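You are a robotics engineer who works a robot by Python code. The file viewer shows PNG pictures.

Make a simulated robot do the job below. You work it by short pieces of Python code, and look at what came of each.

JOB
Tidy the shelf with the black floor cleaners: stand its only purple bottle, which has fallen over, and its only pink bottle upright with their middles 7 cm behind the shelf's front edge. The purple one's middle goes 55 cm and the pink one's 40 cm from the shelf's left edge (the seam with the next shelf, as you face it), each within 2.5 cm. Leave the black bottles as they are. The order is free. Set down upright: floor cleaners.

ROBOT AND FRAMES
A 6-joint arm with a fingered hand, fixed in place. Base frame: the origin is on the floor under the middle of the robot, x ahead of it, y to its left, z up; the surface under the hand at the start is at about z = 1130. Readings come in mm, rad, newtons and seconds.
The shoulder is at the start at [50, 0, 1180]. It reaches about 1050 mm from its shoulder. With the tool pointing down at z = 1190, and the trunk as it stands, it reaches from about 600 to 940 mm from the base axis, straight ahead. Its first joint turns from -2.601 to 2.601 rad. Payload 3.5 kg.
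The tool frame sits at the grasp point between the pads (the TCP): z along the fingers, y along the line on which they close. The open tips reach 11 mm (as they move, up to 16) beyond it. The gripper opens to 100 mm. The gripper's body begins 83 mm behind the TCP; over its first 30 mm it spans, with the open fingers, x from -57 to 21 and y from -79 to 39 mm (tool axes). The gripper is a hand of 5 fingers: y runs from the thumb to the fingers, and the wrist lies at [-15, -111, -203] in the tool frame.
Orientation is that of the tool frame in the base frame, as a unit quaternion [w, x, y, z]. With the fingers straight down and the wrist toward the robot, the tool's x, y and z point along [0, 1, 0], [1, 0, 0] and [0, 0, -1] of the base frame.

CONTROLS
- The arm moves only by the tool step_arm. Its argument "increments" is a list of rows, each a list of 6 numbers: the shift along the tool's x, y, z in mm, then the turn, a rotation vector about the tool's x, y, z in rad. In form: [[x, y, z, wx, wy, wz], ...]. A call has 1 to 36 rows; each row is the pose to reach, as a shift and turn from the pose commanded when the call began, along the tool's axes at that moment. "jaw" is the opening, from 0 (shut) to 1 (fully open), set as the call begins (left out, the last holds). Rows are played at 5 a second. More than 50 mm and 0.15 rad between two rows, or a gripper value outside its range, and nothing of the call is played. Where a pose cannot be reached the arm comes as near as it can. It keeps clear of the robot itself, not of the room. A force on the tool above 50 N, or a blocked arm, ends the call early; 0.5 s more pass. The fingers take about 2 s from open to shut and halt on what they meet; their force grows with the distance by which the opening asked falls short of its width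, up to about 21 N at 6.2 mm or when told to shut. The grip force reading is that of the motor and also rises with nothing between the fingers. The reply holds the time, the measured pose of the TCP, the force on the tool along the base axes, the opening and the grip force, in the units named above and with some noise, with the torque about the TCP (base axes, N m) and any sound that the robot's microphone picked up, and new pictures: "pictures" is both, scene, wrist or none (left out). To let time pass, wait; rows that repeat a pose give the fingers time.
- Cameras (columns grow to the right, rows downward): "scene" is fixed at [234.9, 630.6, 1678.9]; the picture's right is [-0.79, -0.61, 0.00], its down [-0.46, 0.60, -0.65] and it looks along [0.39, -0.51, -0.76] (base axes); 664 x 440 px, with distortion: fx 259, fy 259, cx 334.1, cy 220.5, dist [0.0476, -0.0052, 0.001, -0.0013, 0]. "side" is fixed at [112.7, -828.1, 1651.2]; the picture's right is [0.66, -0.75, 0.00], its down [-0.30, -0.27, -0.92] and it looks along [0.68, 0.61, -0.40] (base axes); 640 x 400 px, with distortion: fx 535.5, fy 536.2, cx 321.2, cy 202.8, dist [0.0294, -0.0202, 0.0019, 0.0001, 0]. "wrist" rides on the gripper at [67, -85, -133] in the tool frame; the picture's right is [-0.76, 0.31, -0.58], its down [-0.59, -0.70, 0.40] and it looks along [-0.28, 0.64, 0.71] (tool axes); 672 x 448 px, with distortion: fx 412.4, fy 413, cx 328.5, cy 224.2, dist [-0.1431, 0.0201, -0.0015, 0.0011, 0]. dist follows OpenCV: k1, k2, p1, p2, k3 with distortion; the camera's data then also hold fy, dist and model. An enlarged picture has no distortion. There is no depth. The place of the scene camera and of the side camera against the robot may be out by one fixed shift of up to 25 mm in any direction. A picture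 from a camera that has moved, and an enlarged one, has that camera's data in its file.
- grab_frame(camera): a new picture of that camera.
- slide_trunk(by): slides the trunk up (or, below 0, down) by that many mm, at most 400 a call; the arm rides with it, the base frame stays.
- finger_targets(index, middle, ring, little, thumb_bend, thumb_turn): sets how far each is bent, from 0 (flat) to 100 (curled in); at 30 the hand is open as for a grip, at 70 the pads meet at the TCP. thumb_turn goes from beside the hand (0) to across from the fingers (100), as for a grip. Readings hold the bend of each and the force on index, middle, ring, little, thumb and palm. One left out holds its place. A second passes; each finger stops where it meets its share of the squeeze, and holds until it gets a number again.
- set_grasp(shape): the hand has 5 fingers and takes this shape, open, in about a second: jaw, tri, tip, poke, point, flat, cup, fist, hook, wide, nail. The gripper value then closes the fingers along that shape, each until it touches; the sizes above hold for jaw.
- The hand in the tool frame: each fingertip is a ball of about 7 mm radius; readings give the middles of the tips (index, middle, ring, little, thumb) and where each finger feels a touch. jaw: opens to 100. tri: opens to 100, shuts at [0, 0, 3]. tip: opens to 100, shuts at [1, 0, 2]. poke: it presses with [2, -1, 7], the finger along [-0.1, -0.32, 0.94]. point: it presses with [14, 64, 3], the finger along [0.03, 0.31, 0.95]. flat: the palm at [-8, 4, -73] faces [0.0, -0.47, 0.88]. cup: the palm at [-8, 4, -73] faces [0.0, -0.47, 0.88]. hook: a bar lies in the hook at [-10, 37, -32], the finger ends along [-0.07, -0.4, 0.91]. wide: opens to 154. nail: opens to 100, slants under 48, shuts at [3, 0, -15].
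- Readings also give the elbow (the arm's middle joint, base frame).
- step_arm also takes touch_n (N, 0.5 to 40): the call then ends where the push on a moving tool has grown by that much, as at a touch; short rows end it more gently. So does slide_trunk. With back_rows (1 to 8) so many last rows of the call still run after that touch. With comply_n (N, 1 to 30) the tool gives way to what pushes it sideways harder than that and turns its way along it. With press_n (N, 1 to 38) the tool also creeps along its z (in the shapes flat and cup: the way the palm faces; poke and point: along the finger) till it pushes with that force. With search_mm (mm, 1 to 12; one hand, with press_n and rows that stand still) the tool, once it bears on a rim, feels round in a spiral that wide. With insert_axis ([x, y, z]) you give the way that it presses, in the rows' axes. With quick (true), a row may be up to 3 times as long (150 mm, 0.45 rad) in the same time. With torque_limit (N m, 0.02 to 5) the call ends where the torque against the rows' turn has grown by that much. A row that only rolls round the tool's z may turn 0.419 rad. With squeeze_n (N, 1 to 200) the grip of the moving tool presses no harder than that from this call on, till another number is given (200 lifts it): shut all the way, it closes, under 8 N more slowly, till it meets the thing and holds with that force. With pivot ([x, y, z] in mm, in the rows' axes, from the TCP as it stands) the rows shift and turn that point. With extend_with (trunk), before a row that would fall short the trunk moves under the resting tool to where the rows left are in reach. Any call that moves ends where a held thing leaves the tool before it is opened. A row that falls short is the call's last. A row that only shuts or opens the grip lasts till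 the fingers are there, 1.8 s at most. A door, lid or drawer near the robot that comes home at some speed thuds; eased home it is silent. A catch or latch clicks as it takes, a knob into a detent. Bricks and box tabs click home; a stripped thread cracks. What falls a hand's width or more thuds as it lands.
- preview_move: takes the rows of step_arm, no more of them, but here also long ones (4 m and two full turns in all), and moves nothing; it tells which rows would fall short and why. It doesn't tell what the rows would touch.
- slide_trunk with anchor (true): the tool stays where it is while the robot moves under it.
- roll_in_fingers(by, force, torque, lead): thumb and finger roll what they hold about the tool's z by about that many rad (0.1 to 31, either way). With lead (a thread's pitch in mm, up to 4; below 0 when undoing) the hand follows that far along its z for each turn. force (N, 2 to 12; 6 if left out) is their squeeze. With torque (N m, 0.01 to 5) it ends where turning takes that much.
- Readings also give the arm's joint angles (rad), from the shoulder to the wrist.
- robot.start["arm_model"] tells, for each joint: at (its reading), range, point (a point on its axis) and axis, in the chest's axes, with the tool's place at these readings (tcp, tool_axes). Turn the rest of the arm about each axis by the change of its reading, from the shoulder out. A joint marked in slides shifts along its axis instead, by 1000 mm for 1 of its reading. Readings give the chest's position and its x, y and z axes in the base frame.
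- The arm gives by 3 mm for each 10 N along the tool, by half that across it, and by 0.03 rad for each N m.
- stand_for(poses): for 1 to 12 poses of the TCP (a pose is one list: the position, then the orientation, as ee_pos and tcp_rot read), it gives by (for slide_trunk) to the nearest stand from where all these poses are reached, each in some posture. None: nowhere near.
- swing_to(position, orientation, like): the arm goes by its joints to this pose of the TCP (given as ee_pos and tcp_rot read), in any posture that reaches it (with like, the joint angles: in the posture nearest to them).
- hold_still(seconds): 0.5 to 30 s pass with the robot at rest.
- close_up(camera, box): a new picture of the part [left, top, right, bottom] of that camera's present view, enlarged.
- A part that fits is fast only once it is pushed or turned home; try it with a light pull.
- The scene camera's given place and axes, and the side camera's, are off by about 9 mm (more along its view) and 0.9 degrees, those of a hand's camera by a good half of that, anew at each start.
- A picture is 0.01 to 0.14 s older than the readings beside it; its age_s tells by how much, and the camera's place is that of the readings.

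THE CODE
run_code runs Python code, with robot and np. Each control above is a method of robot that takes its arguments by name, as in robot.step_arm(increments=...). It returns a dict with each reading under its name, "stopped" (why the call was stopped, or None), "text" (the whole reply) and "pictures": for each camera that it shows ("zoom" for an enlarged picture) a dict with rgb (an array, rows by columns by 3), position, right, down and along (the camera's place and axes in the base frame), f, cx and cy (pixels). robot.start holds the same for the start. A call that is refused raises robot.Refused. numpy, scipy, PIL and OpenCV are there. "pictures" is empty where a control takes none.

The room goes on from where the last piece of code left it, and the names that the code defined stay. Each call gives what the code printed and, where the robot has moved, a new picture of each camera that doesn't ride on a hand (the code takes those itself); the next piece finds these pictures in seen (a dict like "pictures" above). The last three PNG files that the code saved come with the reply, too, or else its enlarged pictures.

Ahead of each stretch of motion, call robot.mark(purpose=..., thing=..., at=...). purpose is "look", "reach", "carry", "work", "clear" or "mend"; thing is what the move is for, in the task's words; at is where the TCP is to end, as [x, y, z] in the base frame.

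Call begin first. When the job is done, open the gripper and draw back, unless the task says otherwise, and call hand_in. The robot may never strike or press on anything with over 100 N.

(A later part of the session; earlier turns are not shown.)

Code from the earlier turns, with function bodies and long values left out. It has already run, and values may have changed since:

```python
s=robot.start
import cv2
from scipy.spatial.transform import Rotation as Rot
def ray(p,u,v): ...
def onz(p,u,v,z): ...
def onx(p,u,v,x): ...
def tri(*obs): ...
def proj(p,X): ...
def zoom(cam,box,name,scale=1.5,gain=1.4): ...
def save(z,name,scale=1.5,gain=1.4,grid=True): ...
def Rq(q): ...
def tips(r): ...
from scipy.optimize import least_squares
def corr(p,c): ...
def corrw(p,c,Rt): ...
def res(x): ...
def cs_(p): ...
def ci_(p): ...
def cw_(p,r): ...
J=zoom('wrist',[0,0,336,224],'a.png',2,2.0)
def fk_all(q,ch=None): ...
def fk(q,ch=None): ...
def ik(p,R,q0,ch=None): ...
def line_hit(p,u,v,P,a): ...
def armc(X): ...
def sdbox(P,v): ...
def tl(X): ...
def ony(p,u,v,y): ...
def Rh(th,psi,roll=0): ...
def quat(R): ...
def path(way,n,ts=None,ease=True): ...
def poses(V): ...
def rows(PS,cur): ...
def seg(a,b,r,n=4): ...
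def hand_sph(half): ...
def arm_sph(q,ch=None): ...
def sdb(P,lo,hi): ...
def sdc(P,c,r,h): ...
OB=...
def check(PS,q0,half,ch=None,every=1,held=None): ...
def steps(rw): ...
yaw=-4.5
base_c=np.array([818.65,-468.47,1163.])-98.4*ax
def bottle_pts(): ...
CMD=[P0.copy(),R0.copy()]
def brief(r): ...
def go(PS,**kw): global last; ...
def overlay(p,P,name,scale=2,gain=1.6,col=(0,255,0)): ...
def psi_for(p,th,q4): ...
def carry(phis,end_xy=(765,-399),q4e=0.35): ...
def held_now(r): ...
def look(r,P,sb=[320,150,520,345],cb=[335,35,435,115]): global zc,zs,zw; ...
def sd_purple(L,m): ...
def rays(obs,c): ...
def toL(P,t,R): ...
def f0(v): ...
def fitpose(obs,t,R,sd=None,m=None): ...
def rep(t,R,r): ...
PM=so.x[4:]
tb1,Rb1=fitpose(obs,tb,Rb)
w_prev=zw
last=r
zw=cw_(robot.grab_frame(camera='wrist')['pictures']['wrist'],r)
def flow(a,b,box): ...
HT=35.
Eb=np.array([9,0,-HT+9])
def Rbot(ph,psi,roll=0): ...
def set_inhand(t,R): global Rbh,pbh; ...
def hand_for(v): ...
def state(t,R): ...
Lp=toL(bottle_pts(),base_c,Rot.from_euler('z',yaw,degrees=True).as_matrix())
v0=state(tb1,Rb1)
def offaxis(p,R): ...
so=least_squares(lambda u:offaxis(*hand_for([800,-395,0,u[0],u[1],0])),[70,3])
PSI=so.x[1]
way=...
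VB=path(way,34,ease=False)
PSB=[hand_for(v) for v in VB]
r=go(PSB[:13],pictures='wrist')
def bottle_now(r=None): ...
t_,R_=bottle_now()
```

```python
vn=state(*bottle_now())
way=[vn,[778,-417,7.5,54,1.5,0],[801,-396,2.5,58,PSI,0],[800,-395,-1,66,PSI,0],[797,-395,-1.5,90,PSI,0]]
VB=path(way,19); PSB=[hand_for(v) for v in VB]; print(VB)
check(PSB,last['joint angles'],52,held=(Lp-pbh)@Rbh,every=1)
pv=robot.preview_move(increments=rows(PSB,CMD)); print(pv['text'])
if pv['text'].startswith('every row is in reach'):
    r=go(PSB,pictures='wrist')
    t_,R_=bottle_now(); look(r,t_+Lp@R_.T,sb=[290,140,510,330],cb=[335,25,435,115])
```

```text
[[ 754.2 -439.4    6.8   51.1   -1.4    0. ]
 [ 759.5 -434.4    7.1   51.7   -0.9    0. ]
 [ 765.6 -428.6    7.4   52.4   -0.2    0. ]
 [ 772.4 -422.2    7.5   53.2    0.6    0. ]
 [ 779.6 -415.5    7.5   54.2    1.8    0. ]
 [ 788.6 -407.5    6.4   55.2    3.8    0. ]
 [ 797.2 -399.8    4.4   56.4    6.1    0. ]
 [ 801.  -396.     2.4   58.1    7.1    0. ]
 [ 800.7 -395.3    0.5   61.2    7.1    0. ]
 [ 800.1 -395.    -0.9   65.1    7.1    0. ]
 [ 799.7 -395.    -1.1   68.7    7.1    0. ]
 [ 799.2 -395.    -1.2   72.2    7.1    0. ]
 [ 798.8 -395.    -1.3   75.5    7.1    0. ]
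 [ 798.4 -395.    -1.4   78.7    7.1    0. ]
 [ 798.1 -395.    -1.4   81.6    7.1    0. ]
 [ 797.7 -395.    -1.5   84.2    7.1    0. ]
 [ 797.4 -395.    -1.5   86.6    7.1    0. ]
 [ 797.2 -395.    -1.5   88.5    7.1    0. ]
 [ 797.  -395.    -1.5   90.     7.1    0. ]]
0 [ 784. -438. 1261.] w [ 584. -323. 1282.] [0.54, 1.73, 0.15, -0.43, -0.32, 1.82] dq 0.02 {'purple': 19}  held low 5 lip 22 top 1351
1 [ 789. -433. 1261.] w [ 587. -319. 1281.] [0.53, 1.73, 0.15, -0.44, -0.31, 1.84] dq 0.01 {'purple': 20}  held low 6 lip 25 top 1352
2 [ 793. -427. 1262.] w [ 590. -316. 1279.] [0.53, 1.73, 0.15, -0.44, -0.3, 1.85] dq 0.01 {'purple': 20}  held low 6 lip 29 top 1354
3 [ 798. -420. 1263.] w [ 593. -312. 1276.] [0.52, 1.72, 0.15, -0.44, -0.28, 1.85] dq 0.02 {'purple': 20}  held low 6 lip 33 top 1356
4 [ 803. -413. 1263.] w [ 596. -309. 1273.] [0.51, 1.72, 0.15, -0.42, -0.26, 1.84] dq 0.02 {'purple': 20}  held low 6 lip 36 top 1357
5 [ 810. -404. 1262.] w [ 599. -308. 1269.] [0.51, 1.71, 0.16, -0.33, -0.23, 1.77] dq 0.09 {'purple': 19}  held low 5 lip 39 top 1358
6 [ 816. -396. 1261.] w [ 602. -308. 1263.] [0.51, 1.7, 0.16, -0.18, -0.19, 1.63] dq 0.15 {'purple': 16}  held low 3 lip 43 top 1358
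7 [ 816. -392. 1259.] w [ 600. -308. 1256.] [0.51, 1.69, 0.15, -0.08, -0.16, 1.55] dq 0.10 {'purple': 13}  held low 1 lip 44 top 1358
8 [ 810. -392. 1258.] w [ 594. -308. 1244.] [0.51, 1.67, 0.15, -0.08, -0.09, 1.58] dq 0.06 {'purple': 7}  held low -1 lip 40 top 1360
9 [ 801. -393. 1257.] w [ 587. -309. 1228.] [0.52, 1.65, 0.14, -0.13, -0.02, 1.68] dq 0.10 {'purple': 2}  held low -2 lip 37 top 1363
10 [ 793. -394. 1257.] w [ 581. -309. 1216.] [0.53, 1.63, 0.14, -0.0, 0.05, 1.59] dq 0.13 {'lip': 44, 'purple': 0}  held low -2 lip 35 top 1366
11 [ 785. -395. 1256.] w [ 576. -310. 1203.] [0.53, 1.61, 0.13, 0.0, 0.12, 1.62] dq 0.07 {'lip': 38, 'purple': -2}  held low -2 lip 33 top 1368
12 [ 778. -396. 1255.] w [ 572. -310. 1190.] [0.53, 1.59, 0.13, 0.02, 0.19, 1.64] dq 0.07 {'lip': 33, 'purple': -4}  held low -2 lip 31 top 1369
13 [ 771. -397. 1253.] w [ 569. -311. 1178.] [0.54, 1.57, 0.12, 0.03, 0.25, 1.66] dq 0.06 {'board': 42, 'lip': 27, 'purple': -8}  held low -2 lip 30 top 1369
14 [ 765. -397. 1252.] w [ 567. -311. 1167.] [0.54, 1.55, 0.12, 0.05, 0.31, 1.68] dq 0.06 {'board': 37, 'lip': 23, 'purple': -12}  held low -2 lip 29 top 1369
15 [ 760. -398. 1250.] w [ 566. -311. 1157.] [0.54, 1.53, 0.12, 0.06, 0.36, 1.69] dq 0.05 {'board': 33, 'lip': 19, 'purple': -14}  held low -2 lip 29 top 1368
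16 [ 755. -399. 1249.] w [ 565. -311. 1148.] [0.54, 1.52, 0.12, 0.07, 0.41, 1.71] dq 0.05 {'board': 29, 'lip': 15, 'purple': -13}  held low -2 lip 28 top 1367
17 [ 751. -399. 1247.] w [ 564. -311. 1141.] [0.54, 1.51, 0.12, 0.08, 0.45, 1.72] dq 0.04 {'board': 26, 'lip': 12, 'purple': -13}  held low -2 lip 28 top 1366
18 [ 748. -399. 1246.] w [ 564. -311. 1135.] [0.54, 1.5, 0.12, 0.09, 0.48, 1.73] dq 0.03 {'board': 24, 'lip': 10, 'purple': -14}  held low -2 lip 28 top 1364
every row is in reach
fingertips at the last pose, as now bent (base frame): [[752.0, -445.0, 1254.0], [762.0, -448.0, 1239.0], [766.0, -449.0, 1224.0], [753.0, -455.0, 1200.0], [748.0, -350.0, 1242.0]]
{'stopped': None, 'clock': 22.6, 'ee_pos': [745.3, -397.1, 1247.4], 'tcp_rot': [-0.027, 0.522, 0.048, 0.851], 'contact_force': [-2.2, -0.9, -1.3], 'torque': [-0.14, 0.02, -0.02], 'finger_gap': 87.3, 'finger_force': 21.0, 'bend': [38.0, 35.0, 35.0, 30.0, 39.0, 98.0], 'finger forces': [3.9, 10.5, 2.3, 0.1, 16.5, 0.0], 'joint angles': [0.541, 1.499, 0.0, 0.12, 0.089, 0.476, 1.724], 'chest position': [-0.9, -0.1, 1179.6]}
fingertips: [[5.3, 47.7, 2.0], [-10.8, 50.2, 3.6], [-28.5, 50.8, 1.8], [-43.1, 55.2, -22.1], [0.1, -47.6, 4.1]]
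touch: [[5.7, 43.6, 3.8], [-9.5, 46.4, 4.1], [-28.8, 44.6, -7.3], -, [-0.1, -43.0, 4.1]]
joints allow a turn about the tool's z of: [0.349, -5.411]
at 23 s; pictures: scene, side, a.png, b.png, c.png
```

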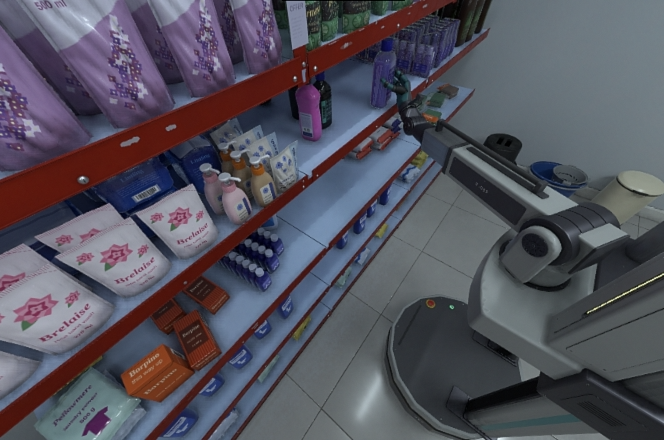

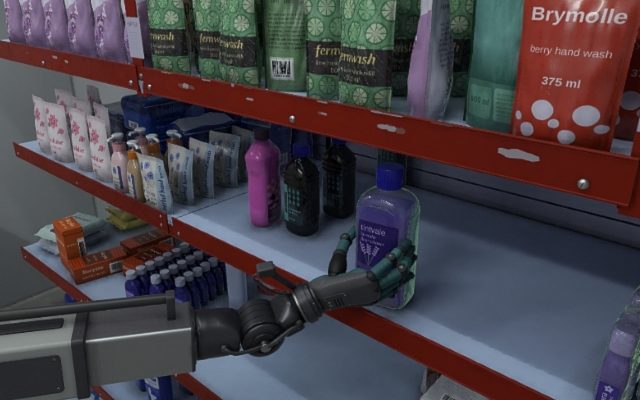

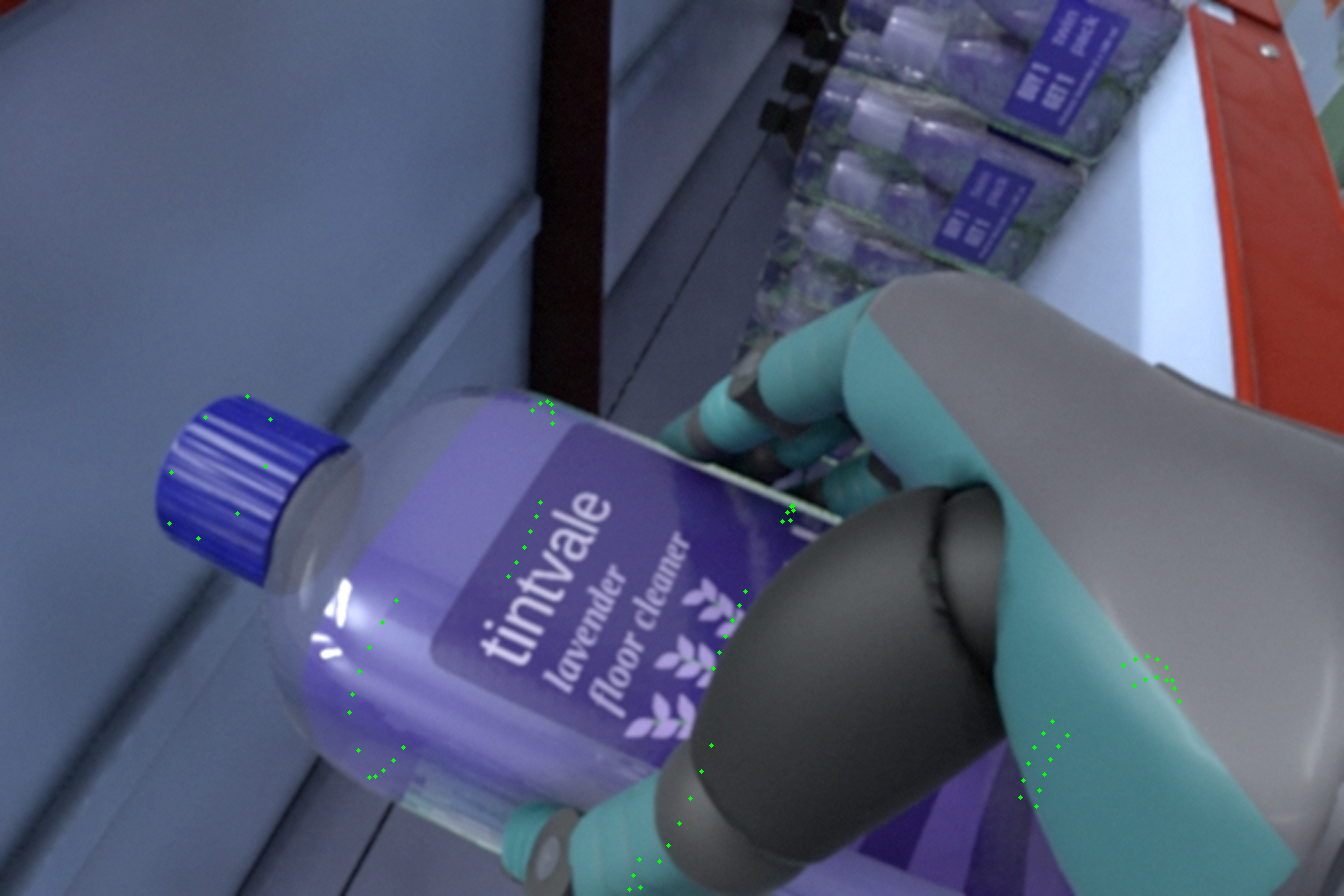

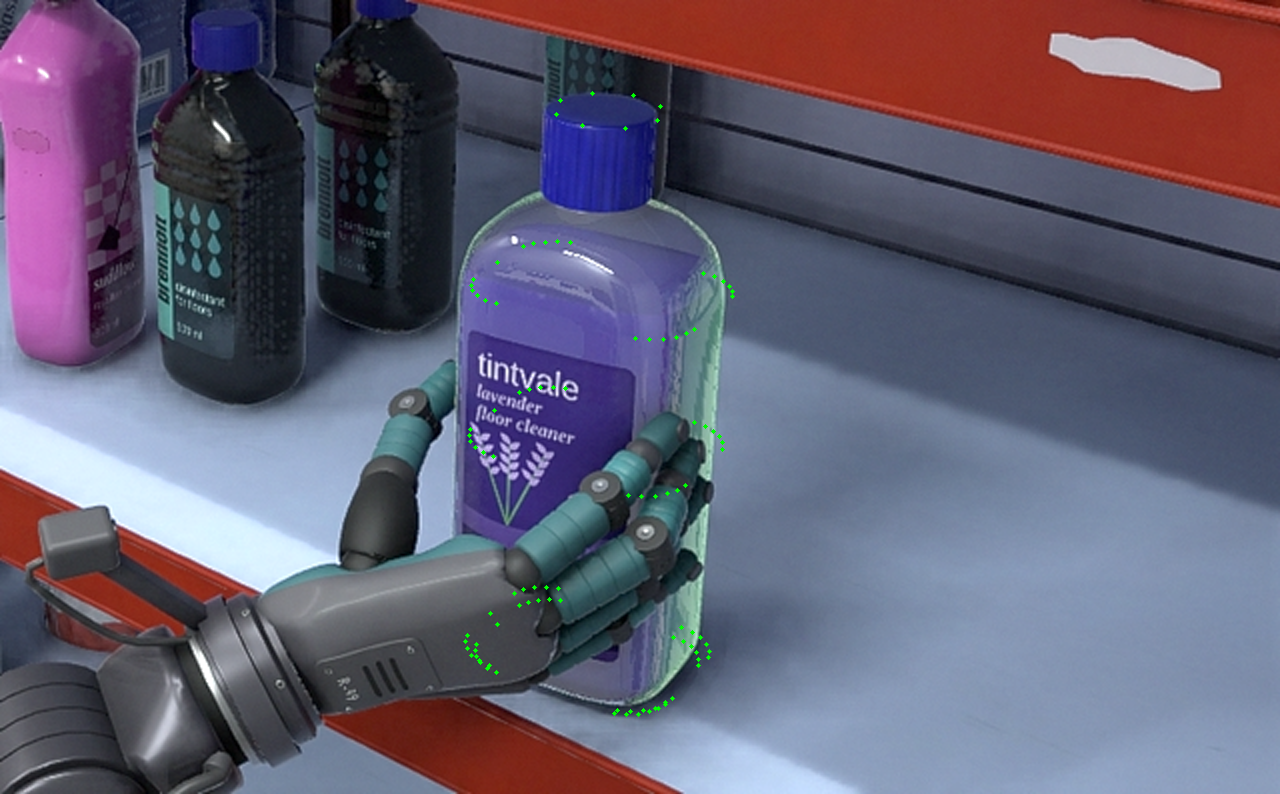

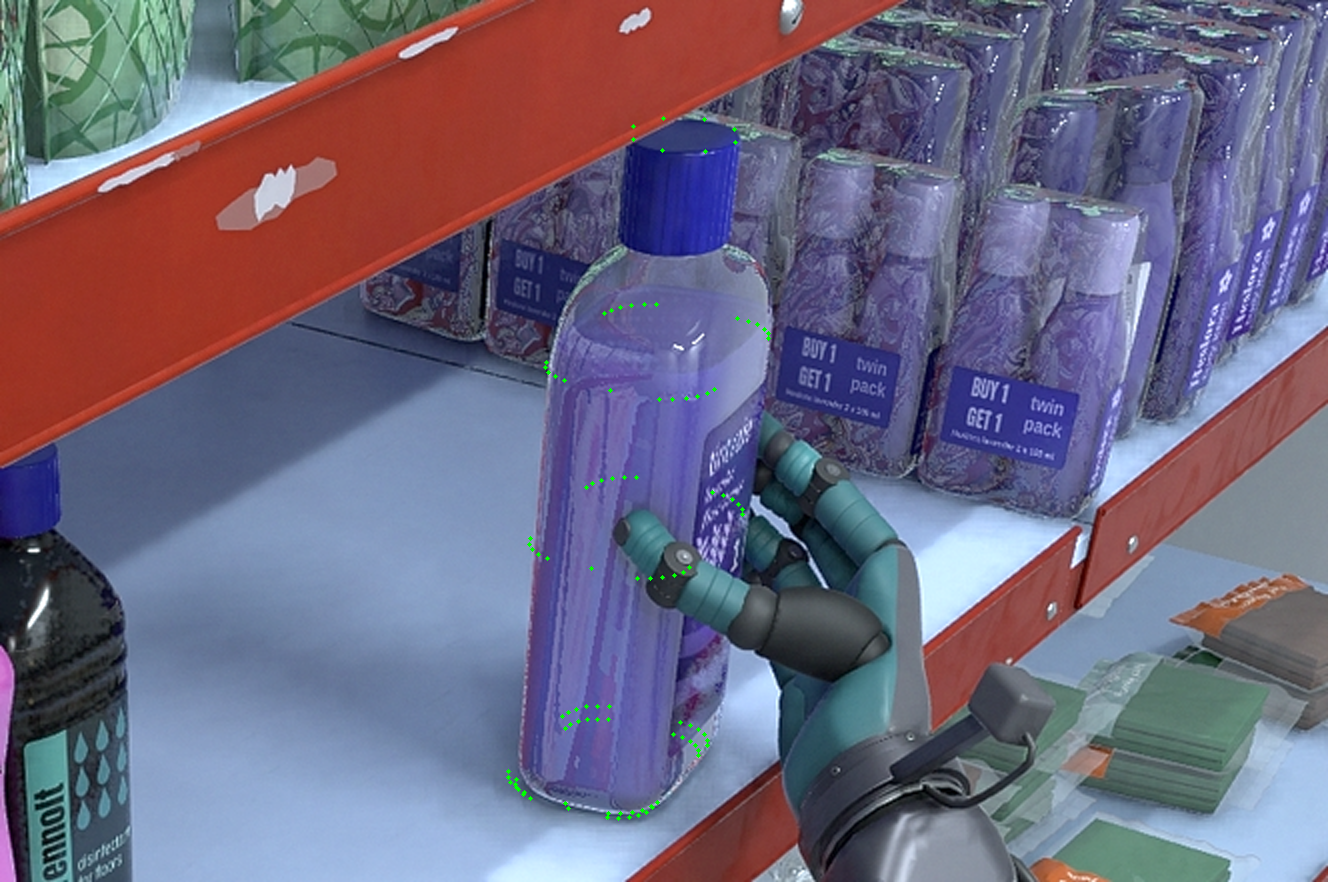

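```python
print('cap top',tri((zs,300.5,56),(zc,341,68)))
obs=[(zs,[(600,95),(546,112),(657,115),(542,170),(654,180),(490,222),(460,290),(455,450),(700,232),(725,290),(718,420),(703,600),(690,672),(640,702),(570,697)],2),
 (zc,[(685,120),(626,155),(738,140),(621,220),(575,290),(551,350),(538,550),(520,760),(545,800),(610,815),(665,795),(722,715),(771,310),(755,262)],2)]
tb2,Rb2=fitpose(obs,t_,R_); rep(tb2,Rb2,r); print('middle',tb2+Rb2[:,0]*110)
PS_=ci_(zoom('side',[205,115,345,245],'a.png',2))
PC_=cs_(zoom('scene',[280,62,345,148],'b.png',2))
```

```text
cap top (array([ 770.2, -396.2, 1363.8]), [0.5, 0.5])
res [ 0.2  0.5  0.9  1.1  1.  -0.3  0.3  0.7 -1.7  0.   0.7  0.   2.4 -1.2
  0.5  0.9  0.3  0.7 -0.   1.9 -0.1 -1.8 -0.8  1.4  1.8 -2.9 -0.5 -0.2
 -0.1]
base centre [ 765.2 -396.7 1130.9] axis [0.021, 0.004, 1.0] pitch 88.8 width dir [-0.168, 0.986, -0.0]
tips in bottle frame
 [[124.2 -44.3  26.4]
 [110.9 -48.1  17.6]
 [ 94.5 -50.1  11. ]
 [ 70.6 -54.6  25.6]
 [115.6  50.1  15.1]] 
TCP [116.1   2.9  22.2]
middle [ 767.5 -396.3 1240.8]
at 23 s; pictures: a.png, b.png
```

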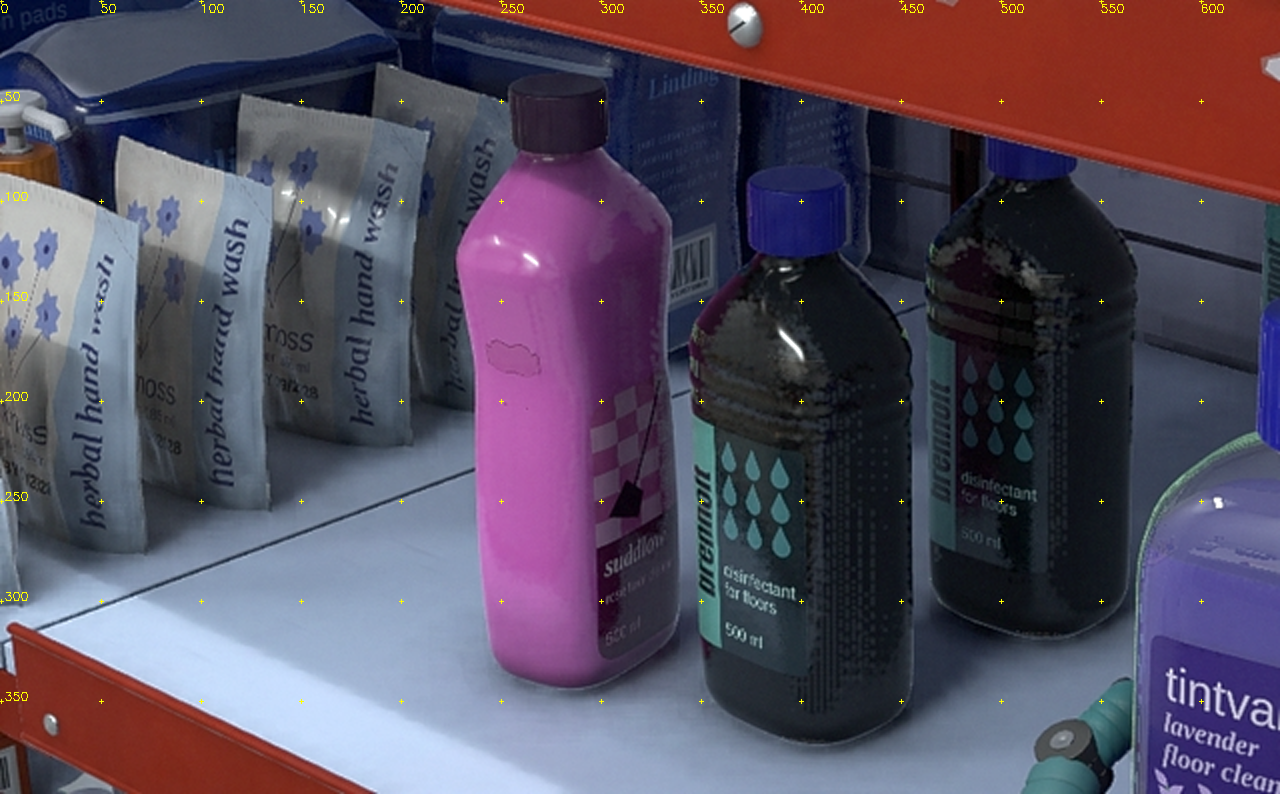

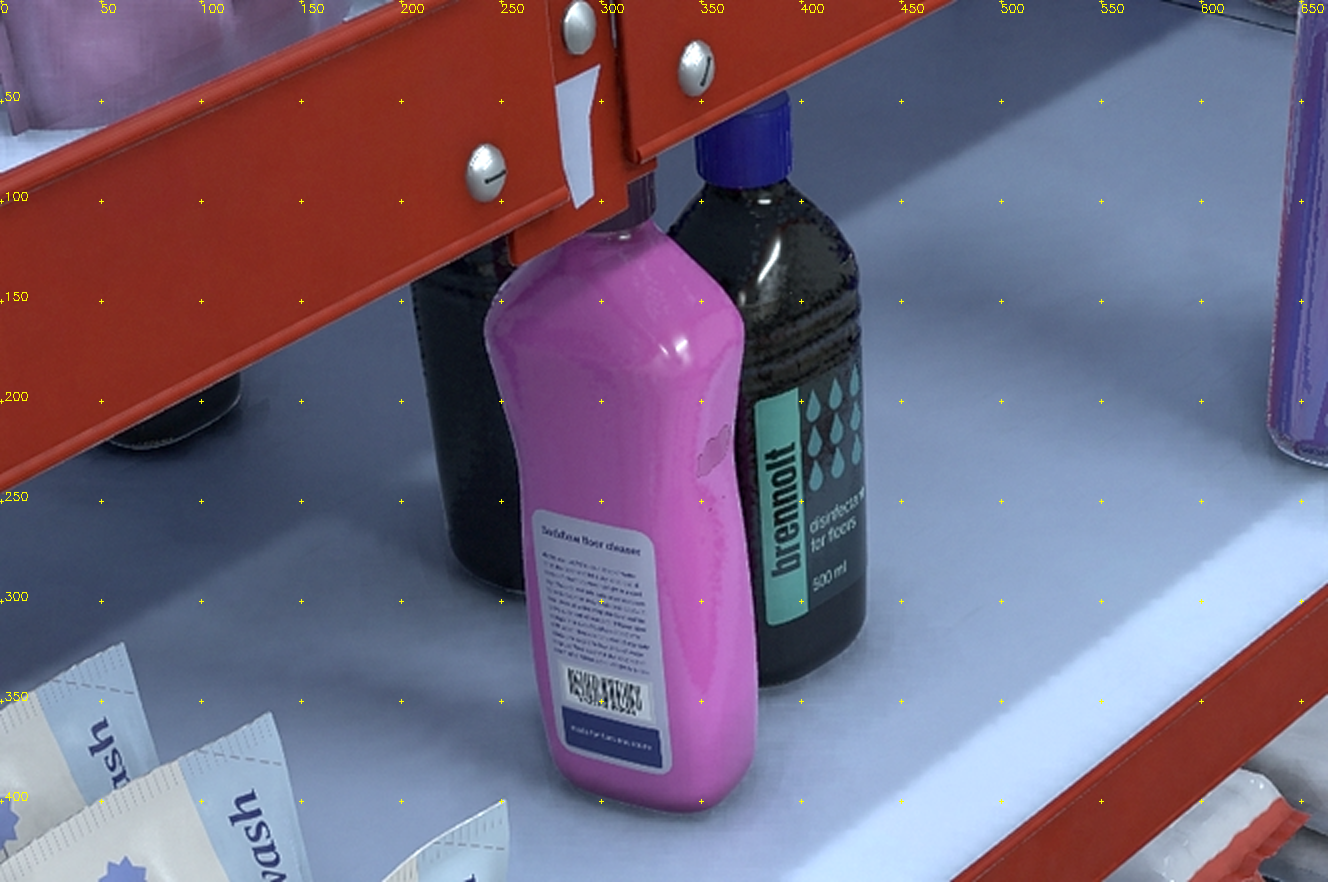

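```python
j_=cw_(J,s)
def sd_up(P,v):
    cx,cy,yw,a,b,rr=v; c,s_=np.cos(yw),np.sin(yw); d=P-np.array([cx,cy,1129]); l=d[...,0]*c+d[...,1]*s_; w=-d[...,0]*s_+d[...,1]*c; h=d[...,2]
    qa=np.stack([abs(l)-a+rr,abs(w)-b+rr],-1); d2=np.linalg.norm(np.maximum(qa,0),axis=-1)+np.minimum(qa.max(-1),0)-rr
    qb=np.stack([d2+6,abs(h-85)-85+6],-1); return np.linalg.norm(np.maximum(qb,0),axis=-1)+np.minimum(qb.max(-1),0)-6
ob=[(PS_,[(480,560),(487,640),(500,672),(540,686),(590,686),(640,665),(672,640),(679,610),(677,500)],2),
    (PC_,[(528,640),(540,720),(556,772),(590,797),(640,808),(700,812),(740,785),(757,735),(755,640)],2),
    (j_,[(108,40),(118,130),(145,190),(220,245),(320,300),(385,314),(440,295),(500,235),(545,170),(575,60)],2)]
RS=rays(ob,[843,-21,1160]); so=least_squares(lambda v:sd_up(RS,v).min(1),[843,-21,0,36,24,15],x_scale=[1,1,.01,1,1,1]); print(np.round(so.x,3).tolist(),so.fun); PK=so.x
ob=[(PS_,[(697,500),(702,620),(708,690),(740,725),(810,743),(870,735),(908,705),(912,600),(912,480)],2),
    (PC_,[(765,685),(815,675),(850,648),(866,610),(866,500)],2),
    (j_,[(720,130),(670,270),(643,370),(660,430),(740,510),(830,570),(880,582),(940,555),(1000,470),(1100,340)],2)]
RS=rays(ob,[866,-113,1160]); so=least_squares(lambda v:sd_up(RS,v).min(1),[866,-113,0,33,33,20],x_scale=[1,1,.01,1,1,1]); print(np.round(so.x,3).tolist(),so.fun); BK=so.x
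print('blemish',tri((PS_,256,178),(PC_,357,225)))
print('cap bottom',tri((PS_,279,68),(PC_,308,107)))
for uv in[(279,43),(279,68),(279,120)]:
    o,d=ray(PS_,*uv); t=(PK[:2]-o[:2])@d[:2]/(d[:2]@d[:2]); print(o+t*d)
```

```text
[841.691, -20.036, 0.182, 35.273, 25.811, 16.083] [ 0.6  0.2 -0.   0.4 -1.1  1.  -0.3 -1.   0.2  1.5  0.8 -2.   0.5 -0.5
 -1.7 -0.1  0.8  2.   0.7 -0.2 -1.  -0.7 -0.9 -0.7  0.   0.2 -0.4  0.1]
[862.157, -113.211, -0.027, 30.177, 34.849, 22.329] [ 0.1  0.2 -0.8  0.8 -1.   0.9 -0.7 -0.   0.6 -2.4  0.4 -0.6  0.9  1.7
  0.9  1.1 -0.2 -0.9  0.  -0.7 -0.3 -0.2 -1.5  0.3]
blemish (array([ 808.9,  -27.5, 1255.2]), [0.2, 0.2])
cap bottom (array([ 839.3,  -22.9, 1324.2]), [1.7, 1.7])
[ 843.   -21.2 1342.3]
[ 842.3  -20.5 1324.7]
[ 840.6  -19.1 1287.4]
at 23 s; pictures: none, as the robot has not moved
```

```python
def params(p,R,g=(100,0,0)):
    so=least_squares(lambda a:Rot.from_matrix(Rh(*a).T@R).as_rotvec(),g); return np.r_[p,so.x]
def sd_box_up(P,v,h):
    cx,cy,yw,a,b,rr=v; c,s_=np.cos(yw),np.sin(yw); d=P-np.array([cx,cy,1129]); l=d[...,0]*c+d[...,1]*s_; w=-d[...,0]*s_+d[...,1]*c
    qa=np.stack([abs(l)-a+rr,abs(w)-b+rr],-1); d2=np.linalg.norm(np.maximum(qa,0),axis=-1)+np.minimum(qa.max(-1),0)-rr
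    qb=np.stack([d2,abs(d[...,2]-h/2)-h/2],-1); return np.linalg.norm(np.maximum(qb,0),axis=-1)+np.minimum(qb.max(-1),0)
OB['purple']=lambda P:sd_purple(toL(P,tb2,Rb2),PM)
OB['pink']=lambda P:sd_box_up(P,PK,215)
OB['black']=lambda P:np.minimum(sd_box_up(P,BK,185),sdc(P,[982,-118],35,185))
# undo the small drift between commanded and measured pose
CMD[0]=CMD[0]+np.array([-1.5,1.5,0])
c0=params(*CMD); print(c0)
pk_ax=np.array([np.cos(PK[2]),np.sin(PK[2]),0]); pk_lat=np.array([-pk_ax[1],pk_ax[0],0]); PY=np.degrees(PK[2])
G2=np.array([PK[0],PK[1],1236])-8*pk_ax+2*pk_lat; print(G2)
way=[c0,[716,-401,1248,110,4,1],[688,-392,1250,101,-4,0]]
VR=path(way,7); q=check(poses(VR),last['joint angles'],72)
way=[VR[-1],[694,-320,1249,92,-14,0],[722,-190,1246,85,-8,0],[752,-70,1242,83,5,0],[*(G2-62*pk_ax+2*pk_lat+[0,0,3]),83,PY,0]]
VT=path(way,16); q=check(poses(VT),q,44)
VA=path([VT[-1],[*G2,83,PY,0]],6); q=check(poses(VA),q,44)
```

```text
[ 746.2 -397.8 1245.7  117.1   -0.3    6.6]
[ 833.5  -19.5 1236. ]
0 [ 740. -399. 1246.] w [ 553. -311. 1141.] [0.55, 1.5, 0.11, 0.06, 0.44, 1.75] dq 0.03 {'board': 30, 'lip': 16, 'purple': 9} 
1 [ 730. -400. 1247.] w [ 540. -310. 1150.] [0.56, 1.52, 0.1, 0.05, 0.39, 1.76] dq 0.05 {'board': 37, 'lip': 24, 'purple': 17} 
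2 [ 720. -401. 1248.] w [ 526. -307. 1160.] [0.57, 1.54, 0.09, 0.05, 0.33, 1.74] dq 0.06 {'lip': 35, 'purple': 23} 
3 [ 709. -400. 1249.] w [ 513. -303. 1171.] [0.58, 1.55, 0.07, 0.07, 0.27, 1.69] dq 0.06 {'lip': 42, 'purple': 29} 
4 [ 700. -398. 1249.] w [ 505. -292. 1182.] [0.57, 1.57, 0.06, 0.3, 0.22, 1.43] dq 0.26 {'purple': 37} 
5 [ 693. -395. 1250.] w [ 501. -278. 1190.] [0.55, 1.59, 0.05, 0.7, 0.2, 1.0] dq 0.43 {'purple': 42} 
6 [ 688. -392. 1250.] w [ 500. -267. 1197.] [0.53, 1.6, 0.04, 1.0, 0.22, 0.67] dq 0.32 {} 
0 [ 688. -381. 1250.] w [ 504. -249. 1202.] [0.5, 1.61, 0.04, 1.24, 0.28, 0.4] dq 0.27 {'purple': 34} 
1 [ 689. -367. 1250.] w [ 511. -225. 1209.] [0.45, 1.63, 0.03, 1.44, 0.36, 0.18] dq 0.22 {'purple': 36} 
2 [ 691. -349. 1249.] w [ 518. -197. 1217.] [0.4, 1.64, 0.03, 1.57, 0.46, 0.02] dq 0.16 {'purple': 34} 
3 [ 693. -327. 1249.] w [ 524. -170. 1225.] [0.34, 1.66, 0.03, 1.65, 0.55, -0.09] dq 0.11 {'purple': 32} 
4 [ 697. -302. 1249.] w [ 526. -145. 1232.] [0.29, 1.67, 0.02, 1.71, 0.6, -0.17] dq 0.08 {'purple': 35} 
5 [ 702. -273. 1248.] w [ 529. -119. 1238.] [0.24, 1.69, 0.02, 1.76, 0.64, -0.24] dq 0.07 {} 
6 [ 709. -242. 1247.] w [ 532.  -93. 1243.] [0.19, 1.7, 0.01, 1.8, 0.68, -0.29] dq 0.06 {} 
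7 [ 717. -210. 1247.] w [ 534.  -67. 1247.] [0.14, 1.71, 0.01, 1.83, 0.7, -0.33] dq 0.05 {} 
8 [ 724. -180. 1246.] w [ 537.  -43. 1249.] [0.09, 1.71, 0.01, 1.85, 0.72, -0.36] dq 0.05 {} 
9 [ 731. -150. 1245.] w [ 537.  -23. 1251.] [0.04, 1.72, 0.01, 1.87, 0.72, -0.38] dq 0.04 {} 
10 [ 737. -122. 1244.] w [ 537.   -6. 1252.] [0.01, 1.72, 0.01, 1.89, 0.7, -0.41] dq 0.04 {} 
11 [ 744.  -97. 1243.] w [ 537.    8. 1253.] [-0.02, 1.72, 0.01, 1.91, 0.68, -0.43] dq 0.03 {} 
12 [ 751.  -74. 1242.] w [ 539.   21. 1252.] [-0.04, 1.72, 0.02, 1.93, 0.66, -0.45] dq 0.03 {} 
13 [ 758.  -55. 1241.] w [ 543.   31. 1251.] [-0.07, 1.71, 0.02, 1.94, 0.64, -0.45] dq 0.02 {'pink': 40} 
14 [ 766.  -40. 1240.] w [ 548.   39. 1250.] [-0.08, 1.71, 0.02, 1.94, 0.62, -0.46] dq 0.02 {'pink': 36} 
15 [ 772.  -29. 1239.] w [ 552.   44. 1249.] [-0.09, 1.71, 0.03, 1.95, 0.6, -0.47] dq 0.02 {'pink': 32} 
0 [ 779.  -28. 1239.] w [ 559.   45. 1249.] [-0.09, 1.7, 0.04, 1.95, 0.6, -0.46] dq 0.01 {'black': 40, 'pink': 26} 
1 [ 790.  -26. 1238.] w [ 570.   47. 1248.] [-0.09, 1.7, 0.05, 1.94, 0.6, -0.45] dq 0.01 {'black': 31, 'pink': 18} 
2 [ 803.  -24. 1238.] w [ 583.   49. 1247.] [-0.09, 1.7, 0.06, 1.94, 0.6, -0.45] dq 0.01 {'black': 22, 'pink': 11} 
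3 [ 816.  -22. 1237.] w [ 596.   51. 1247.] [-0.09, 1.69, 0.07, 1.93, 0.6, -0.44] dq 0.01 {'black': 14, 'pink': 7} 
4 [ 826.  -21. 1236.] w [ 606.   52. 1246.] [-0.1, 1.69, 0.08, 1.92, 0.6, -0.43] dq 0.01 {'black': 10, 'pink': 6} 
5 [ 833.  -20. 1236.] w [ 613.   53. 1246.] [-0.1, 1.69, 0.09, 1.92, 0.6, -0.43] dq 0.01 {'black': 8, 'pink': 5}
at 23 s; pictures: none, as the robot has not moved
```

```python
way=[c0,[716,-401,1249,113,3,1],[690,-393,1252,109,-6,0]]
VR=path(way,6); q=check(poses(VR),last['joint angles'],68)
way=[VR[-1],[698,-320,1252,99,-16,0],[738,-190,1247,87,-9,0],[763,-72,1242,83,5,0],[*(G2-58*pk_ax+2*pk_lat+[0,0,3]),83,PY,0]]
VT=path(way,16); q=check(poses(VT),q,44,every=2)
print(robot.preview_move(increments=rows(poses(np.r_[VR,VT]),CMD))['text'])
robot.mark(purpose='clear',thing='purple bottle',at=[690,-393,1252])
r=go([tuple(CMD)],jaw=0.82)
if r['finger_gap']>115 and max(r['finger forces'])<0.5:
    r=go(poses(VR),pictures='wrist'); look(r,tb2+Lp@Rb2.T,sb=[290,140,510,330],cb=[335,25,435,115])
```

```text
0 [ 738. -399. 1247.] w [ 553. -310. 1140.] [0.55, 1.5, 0.11, 0.08, 0.45, 1.74] dq 0.03 {'board': 30, 'lip': 16, 'purple': 8} 
1 [ 727. -401. 1248.] w [ 540. -307. 1148.] [0.56, 1.52, 0.1, 0.11, 0.4, 1.71] dq 0.04 {'board': 39, 'lip': 26, 'purple': 16} 
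2 [ 714. -401. 1249.] w [ 526. -303. 1156.] [0.56, 1.53, 0.08, 0.14, 0.36, 1.66] dq 0.05 {'lip': 37, 'purple': 22} 
3 [ 704. -399. 1250.] w [ 517. -292. 1163.] [0.56, 1.54, 0.07, 0.29, 0.34, 1.49] dq 0.17 {'lip': 44, 'purple': 30} 
4 [ 695. -396. 1251.] w [ 515. -276. 1168.] [0.53, 1.55, 0.06, 0.56, 0.35, 1.2] dq 0.29 {'purple': 36} 
5 [ 690. -393. 1252.] w [ 516. -263. 1172.] [0.51, 1.56, 0.05, 0.75, 0.38, 1.0] dq 0.21 {'purple': 38} 
0 [ 690. -382. 1252.] w [ 519. -244. 1177.] [0.48, 1.57, 0.05, 0.93, 0.41, 0.79] dq 0.20 {'purple': 30} 
2 [ 694. -349. 1252.] w [ 532. -193. 1193.] [0.38, 1.6, 0.04, 1.27, 0.54, 0.38] dq 0.19 {'purple': 31} 
4 [ 702. -302. 1252.] w [ 540. -141. 1212.] [0.28, 1.63, 0.03, 1.49, 0.65, 0.1] dq 0.13 {'purple': 31} 
6 [ 720. -245. 1250.] w [ 548.  -91. 1231.] [0.18, 1.67, 0.03, 1.67, 0.7, -0.13] dq 0.11 {} 
8 [ 739. -184. 1247.] w [ 555.  -44. 1243.] [0.08, 1.7, 0.03, 1.78, 0.73, -0.27] dq 0.06 {} 
10 [ 751. -127. 1245.] w [ 552.   -8. 1250.] [0.01, 1.71, 0.03, 1.87, 0.71, -0.38] dq 0.05 {} 
12 [ 762.  -78. 1242.] w [ 551.   18. 1252.] [-0.04, 1.71, 0.03, 1.93, 0.66, -0.44] dq 0.02 {'pink': 37} 
14 [ 772.  -41. 1240.] w [ 554.   38. 1250.] [-0.08, 1.71, 0.03, 1.94, 0.62, -0.46] dq 0.02 {'black': 44, 'pink': 30} 
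15 [ 776.  -28. 1239.] w [ 556.   45. 1249.] [-0.09, 1.71, 0.03, 1.95, 0.6, -0.46] dq 0.01 {'black': 43, 'pink': 28} 
every row is in reach
fingertips at the last pose, as now bent (base frame): [[789.0, -75.0, 1245.0], [789.0, -78.0, 1228.0], [784.0, -78.0, 1211.0], [761.0, -87.0, 1199.0], [773.0, 20.0, 1239.0]]
{'stopped': None, 'clock': 25.2, 'ee_pos': [749.0, -396.5, 1246.4], 'tcp_rot': [-0.029, 0.522, 0.048, 0.851], 'contact_force': [0.8, -0.5, 0.5], 'torque': [-0.01, 0.0, 0.0], 'finger_gap': 127.2, 'finger_force': 0.1, 'bend': [22.0, 22.0, 21.0, 14.0, 0.0, 100.0], 'finger forces': [0.0, 0.0, 0.0, 0.0, 0.0, 0.1], 'joint angles': [0.541, 1.497, 0.0, 0.122, 0.093, 0.478, 1.724], 'chest position': [-0.7, -0.0, 1179.6]}
mean force: [-0.52, -0.15, -0.02]
fingertips: [[6.2, 68.4, -7.6], [-11.5, 70.0, -4.3], [-28.1, 70.5, -7.8], [-42.6, 65.2, -29.8], [0.0, -72.5, -3.3]]
joints allow a turn about the tool's z of: [0.349, -5.411]
{'stopped': None, 'clock': 26.9, 'ee_pos': [692.5, -391.2, 1252.9], 'tcp_rot': [0.043, 0.581, -0.03, 0.812], 'contact_force': [-0.3, 1.5, 0.6], 'torque': [-0.03, -0.02, 0.0], 'finger_gap': 127.2, 'finger_force': 0.1, 'bend': [22.0, 23.0, 21.0, 14.0, 0.0, 100.0], 'finger forces': [0.1, 0.1, 0.0, 0.0, 0.1, 0.0], 'joint angles': [0.511, 1.557, 0.0, 0.056, 0.745, 0.379, 0.997], 'chest position': [-0.8, 0.1, 1179.6]}
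fingertips: [[6.2, 68.4, -7.6], [-11.5, 70.0, -4.3], [-28.1, 70.5, -7.8], [-42.6, 65.2, -29.8], [0.0, -72.5, -3.3]]
joints allow a turn about the tool's z of: [0.175, -5.411]
at 27 s; pictures: scene, side, a.png, b.png, c.png
```

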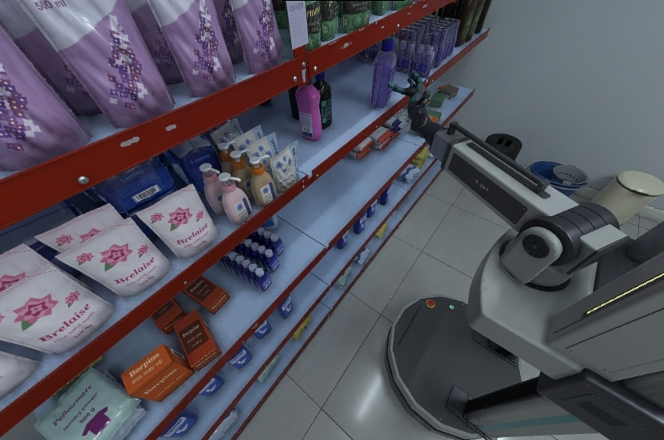

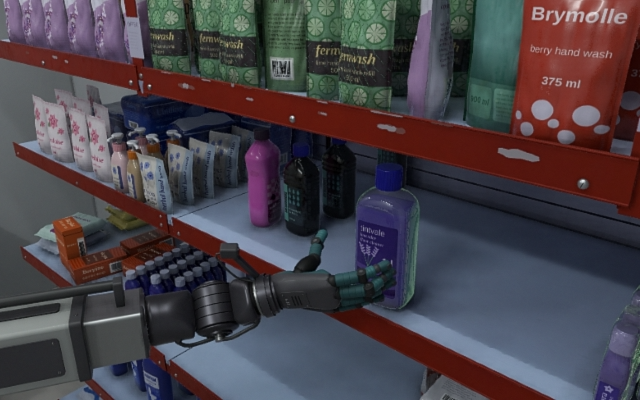

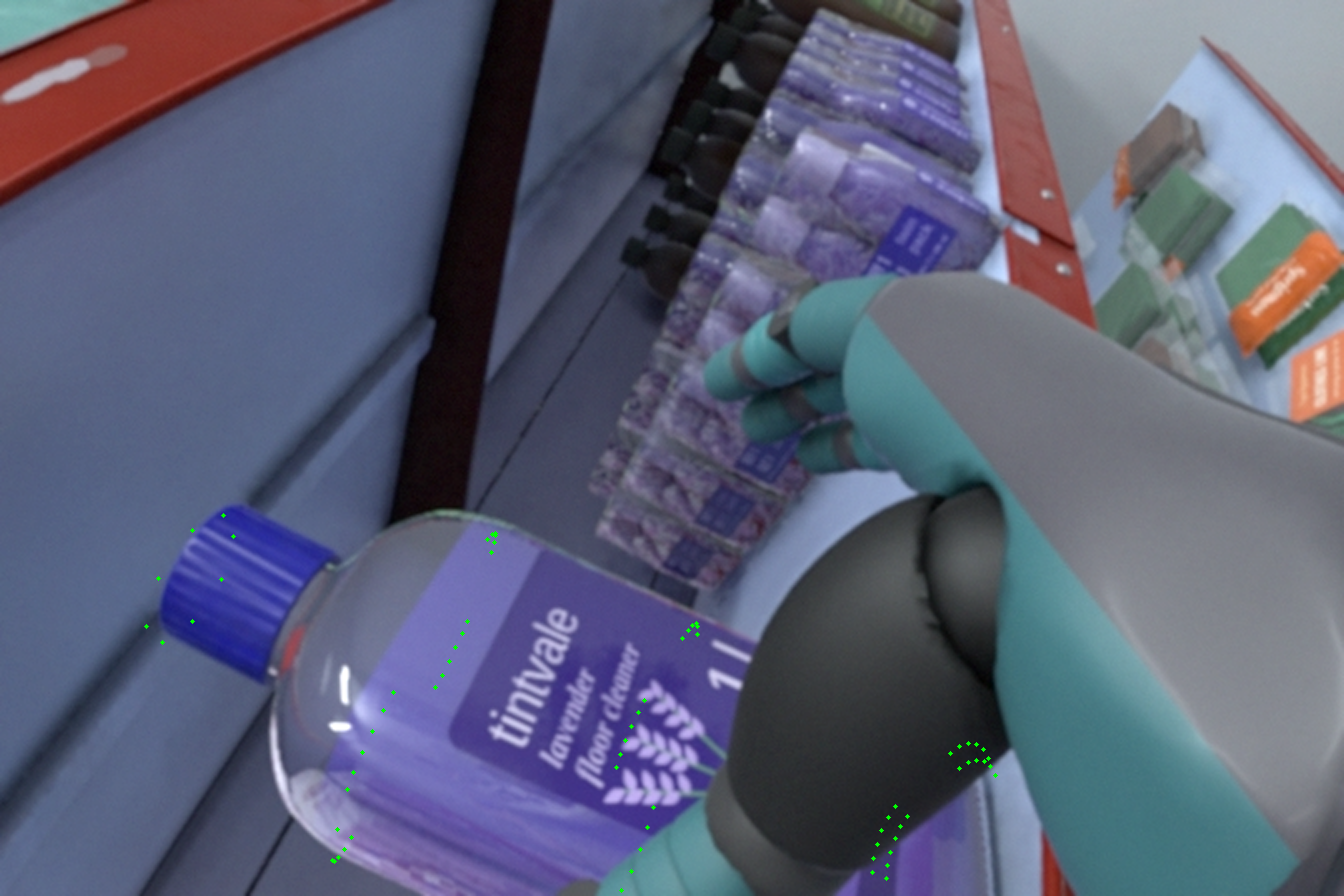

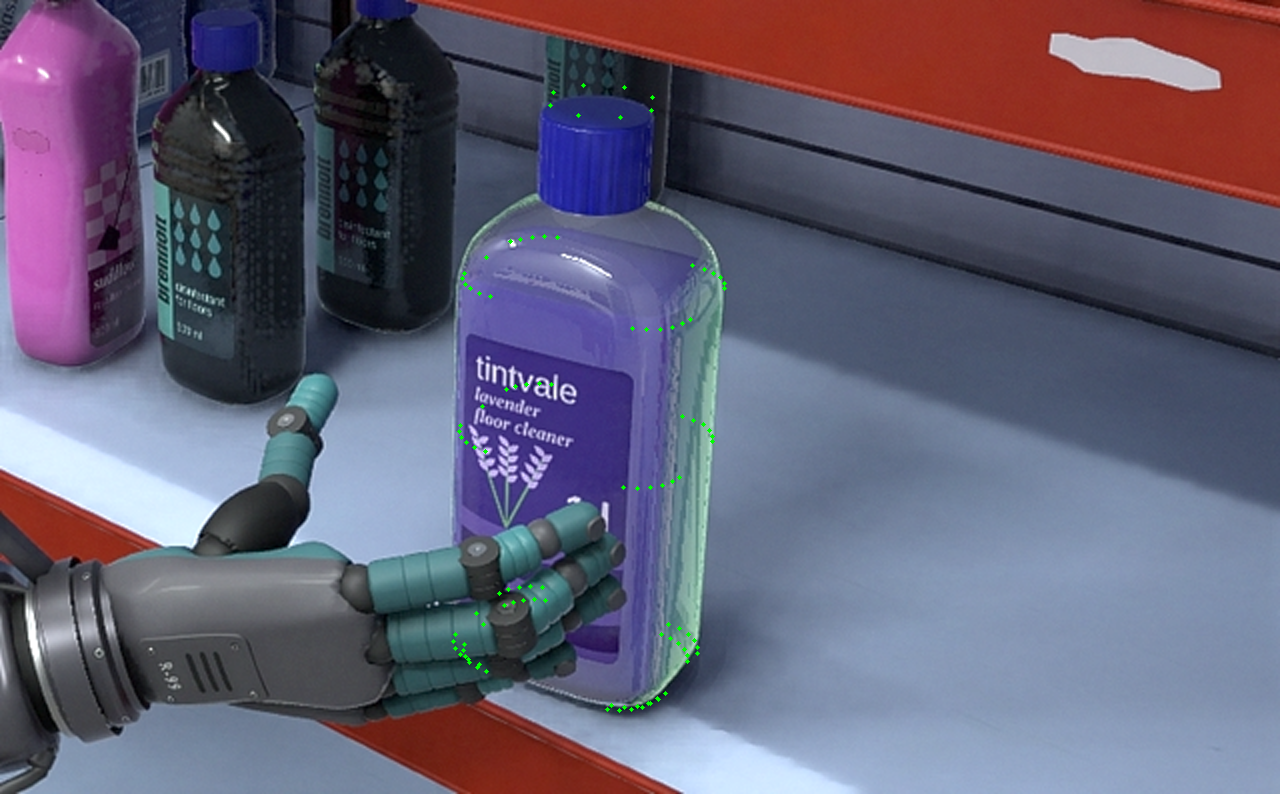

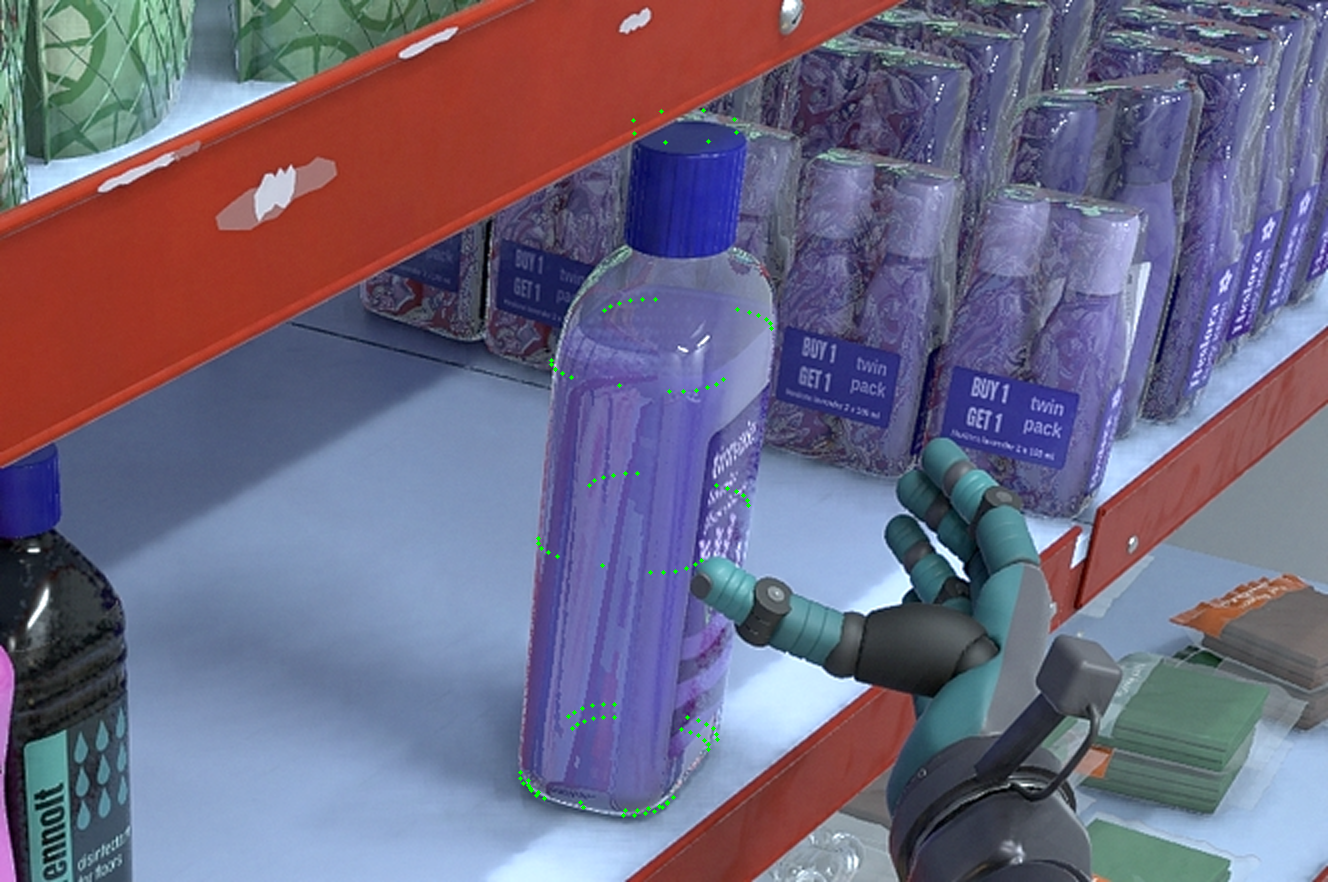

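```python
CMD[0]=CMD[0]+np.array([2.3,1.3,0.5])
robot.mark(purpose='reach',thing='pink bottle',at=G2.round().tolist())
r=go(poses(VT),jaw=0.48,pictures='wrist')
def ring(v,hs):
    cx,cy,yw,a,b,rr=v; P=[]
    for h in hs:
        for an in np.linspace(0,2*np.pi,24,endpoint=False)+.01:
            l=(a-rr)*np.sign(np.cos(an))+rr*np.cos(an); w=(b-rr)*np.sign(np.sin(an))+rr*np.sin(an)
            P.append([cx+l*np.cos(yw)-w*np.sin(yw),cy+l*np.sin(yw)+w*np.cos(yw),1129+h])
    return np.array(P)
look(r,np.r_[ring(PK,[4,100,160]),ring(BK,[4,100]),tips(r)],sb=[170,115,370,260],cb=[270,62,390,165])
print(fk(r['joint angles'],r['chest position'])[0],CMD[0])
```

```text
{'stopped': None, 'clock': 31.2, 'ee_pos': [775.8, -29.1, 1238.2], 'tcp_rot': [-0.058, 0.744, 0.069, 0.662], 'contact_force': [1.1, 0.4, 0.5], 'torque': [0.01, 0.02, 0.0], 'finger_gap': 74.5, 'finger_force': 0.0, 'bend': [41.0, 40.0, 40.0, 40.0, 40.0, 99.0], 'finger forces': [0.0, 0.0, 0.0, 0.0, 0.1, 0.1], 'joint angles': [-0.082, 1.702, 0.0, 0.033, 1.943, 0.593, -0.456], 'chest position': [-1.6, 0.9, 1179.3]}
fingertips: [[5.8, 44.1, 3.0], [-11.3, 43.2, 3.4], [-27.8, 44.8, 0.8], [-43.4, 44.2, -15.9], [-0.4, -44.9, 2.3]]
joints allow a turn about the tool's z of: [0.873, -4.538]
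[ 775.9  -30.5 1237.9] [ 776.1  -28.  1239. ]
at 31 s; pictures: scene, side, a.png, b.png, c.png
```

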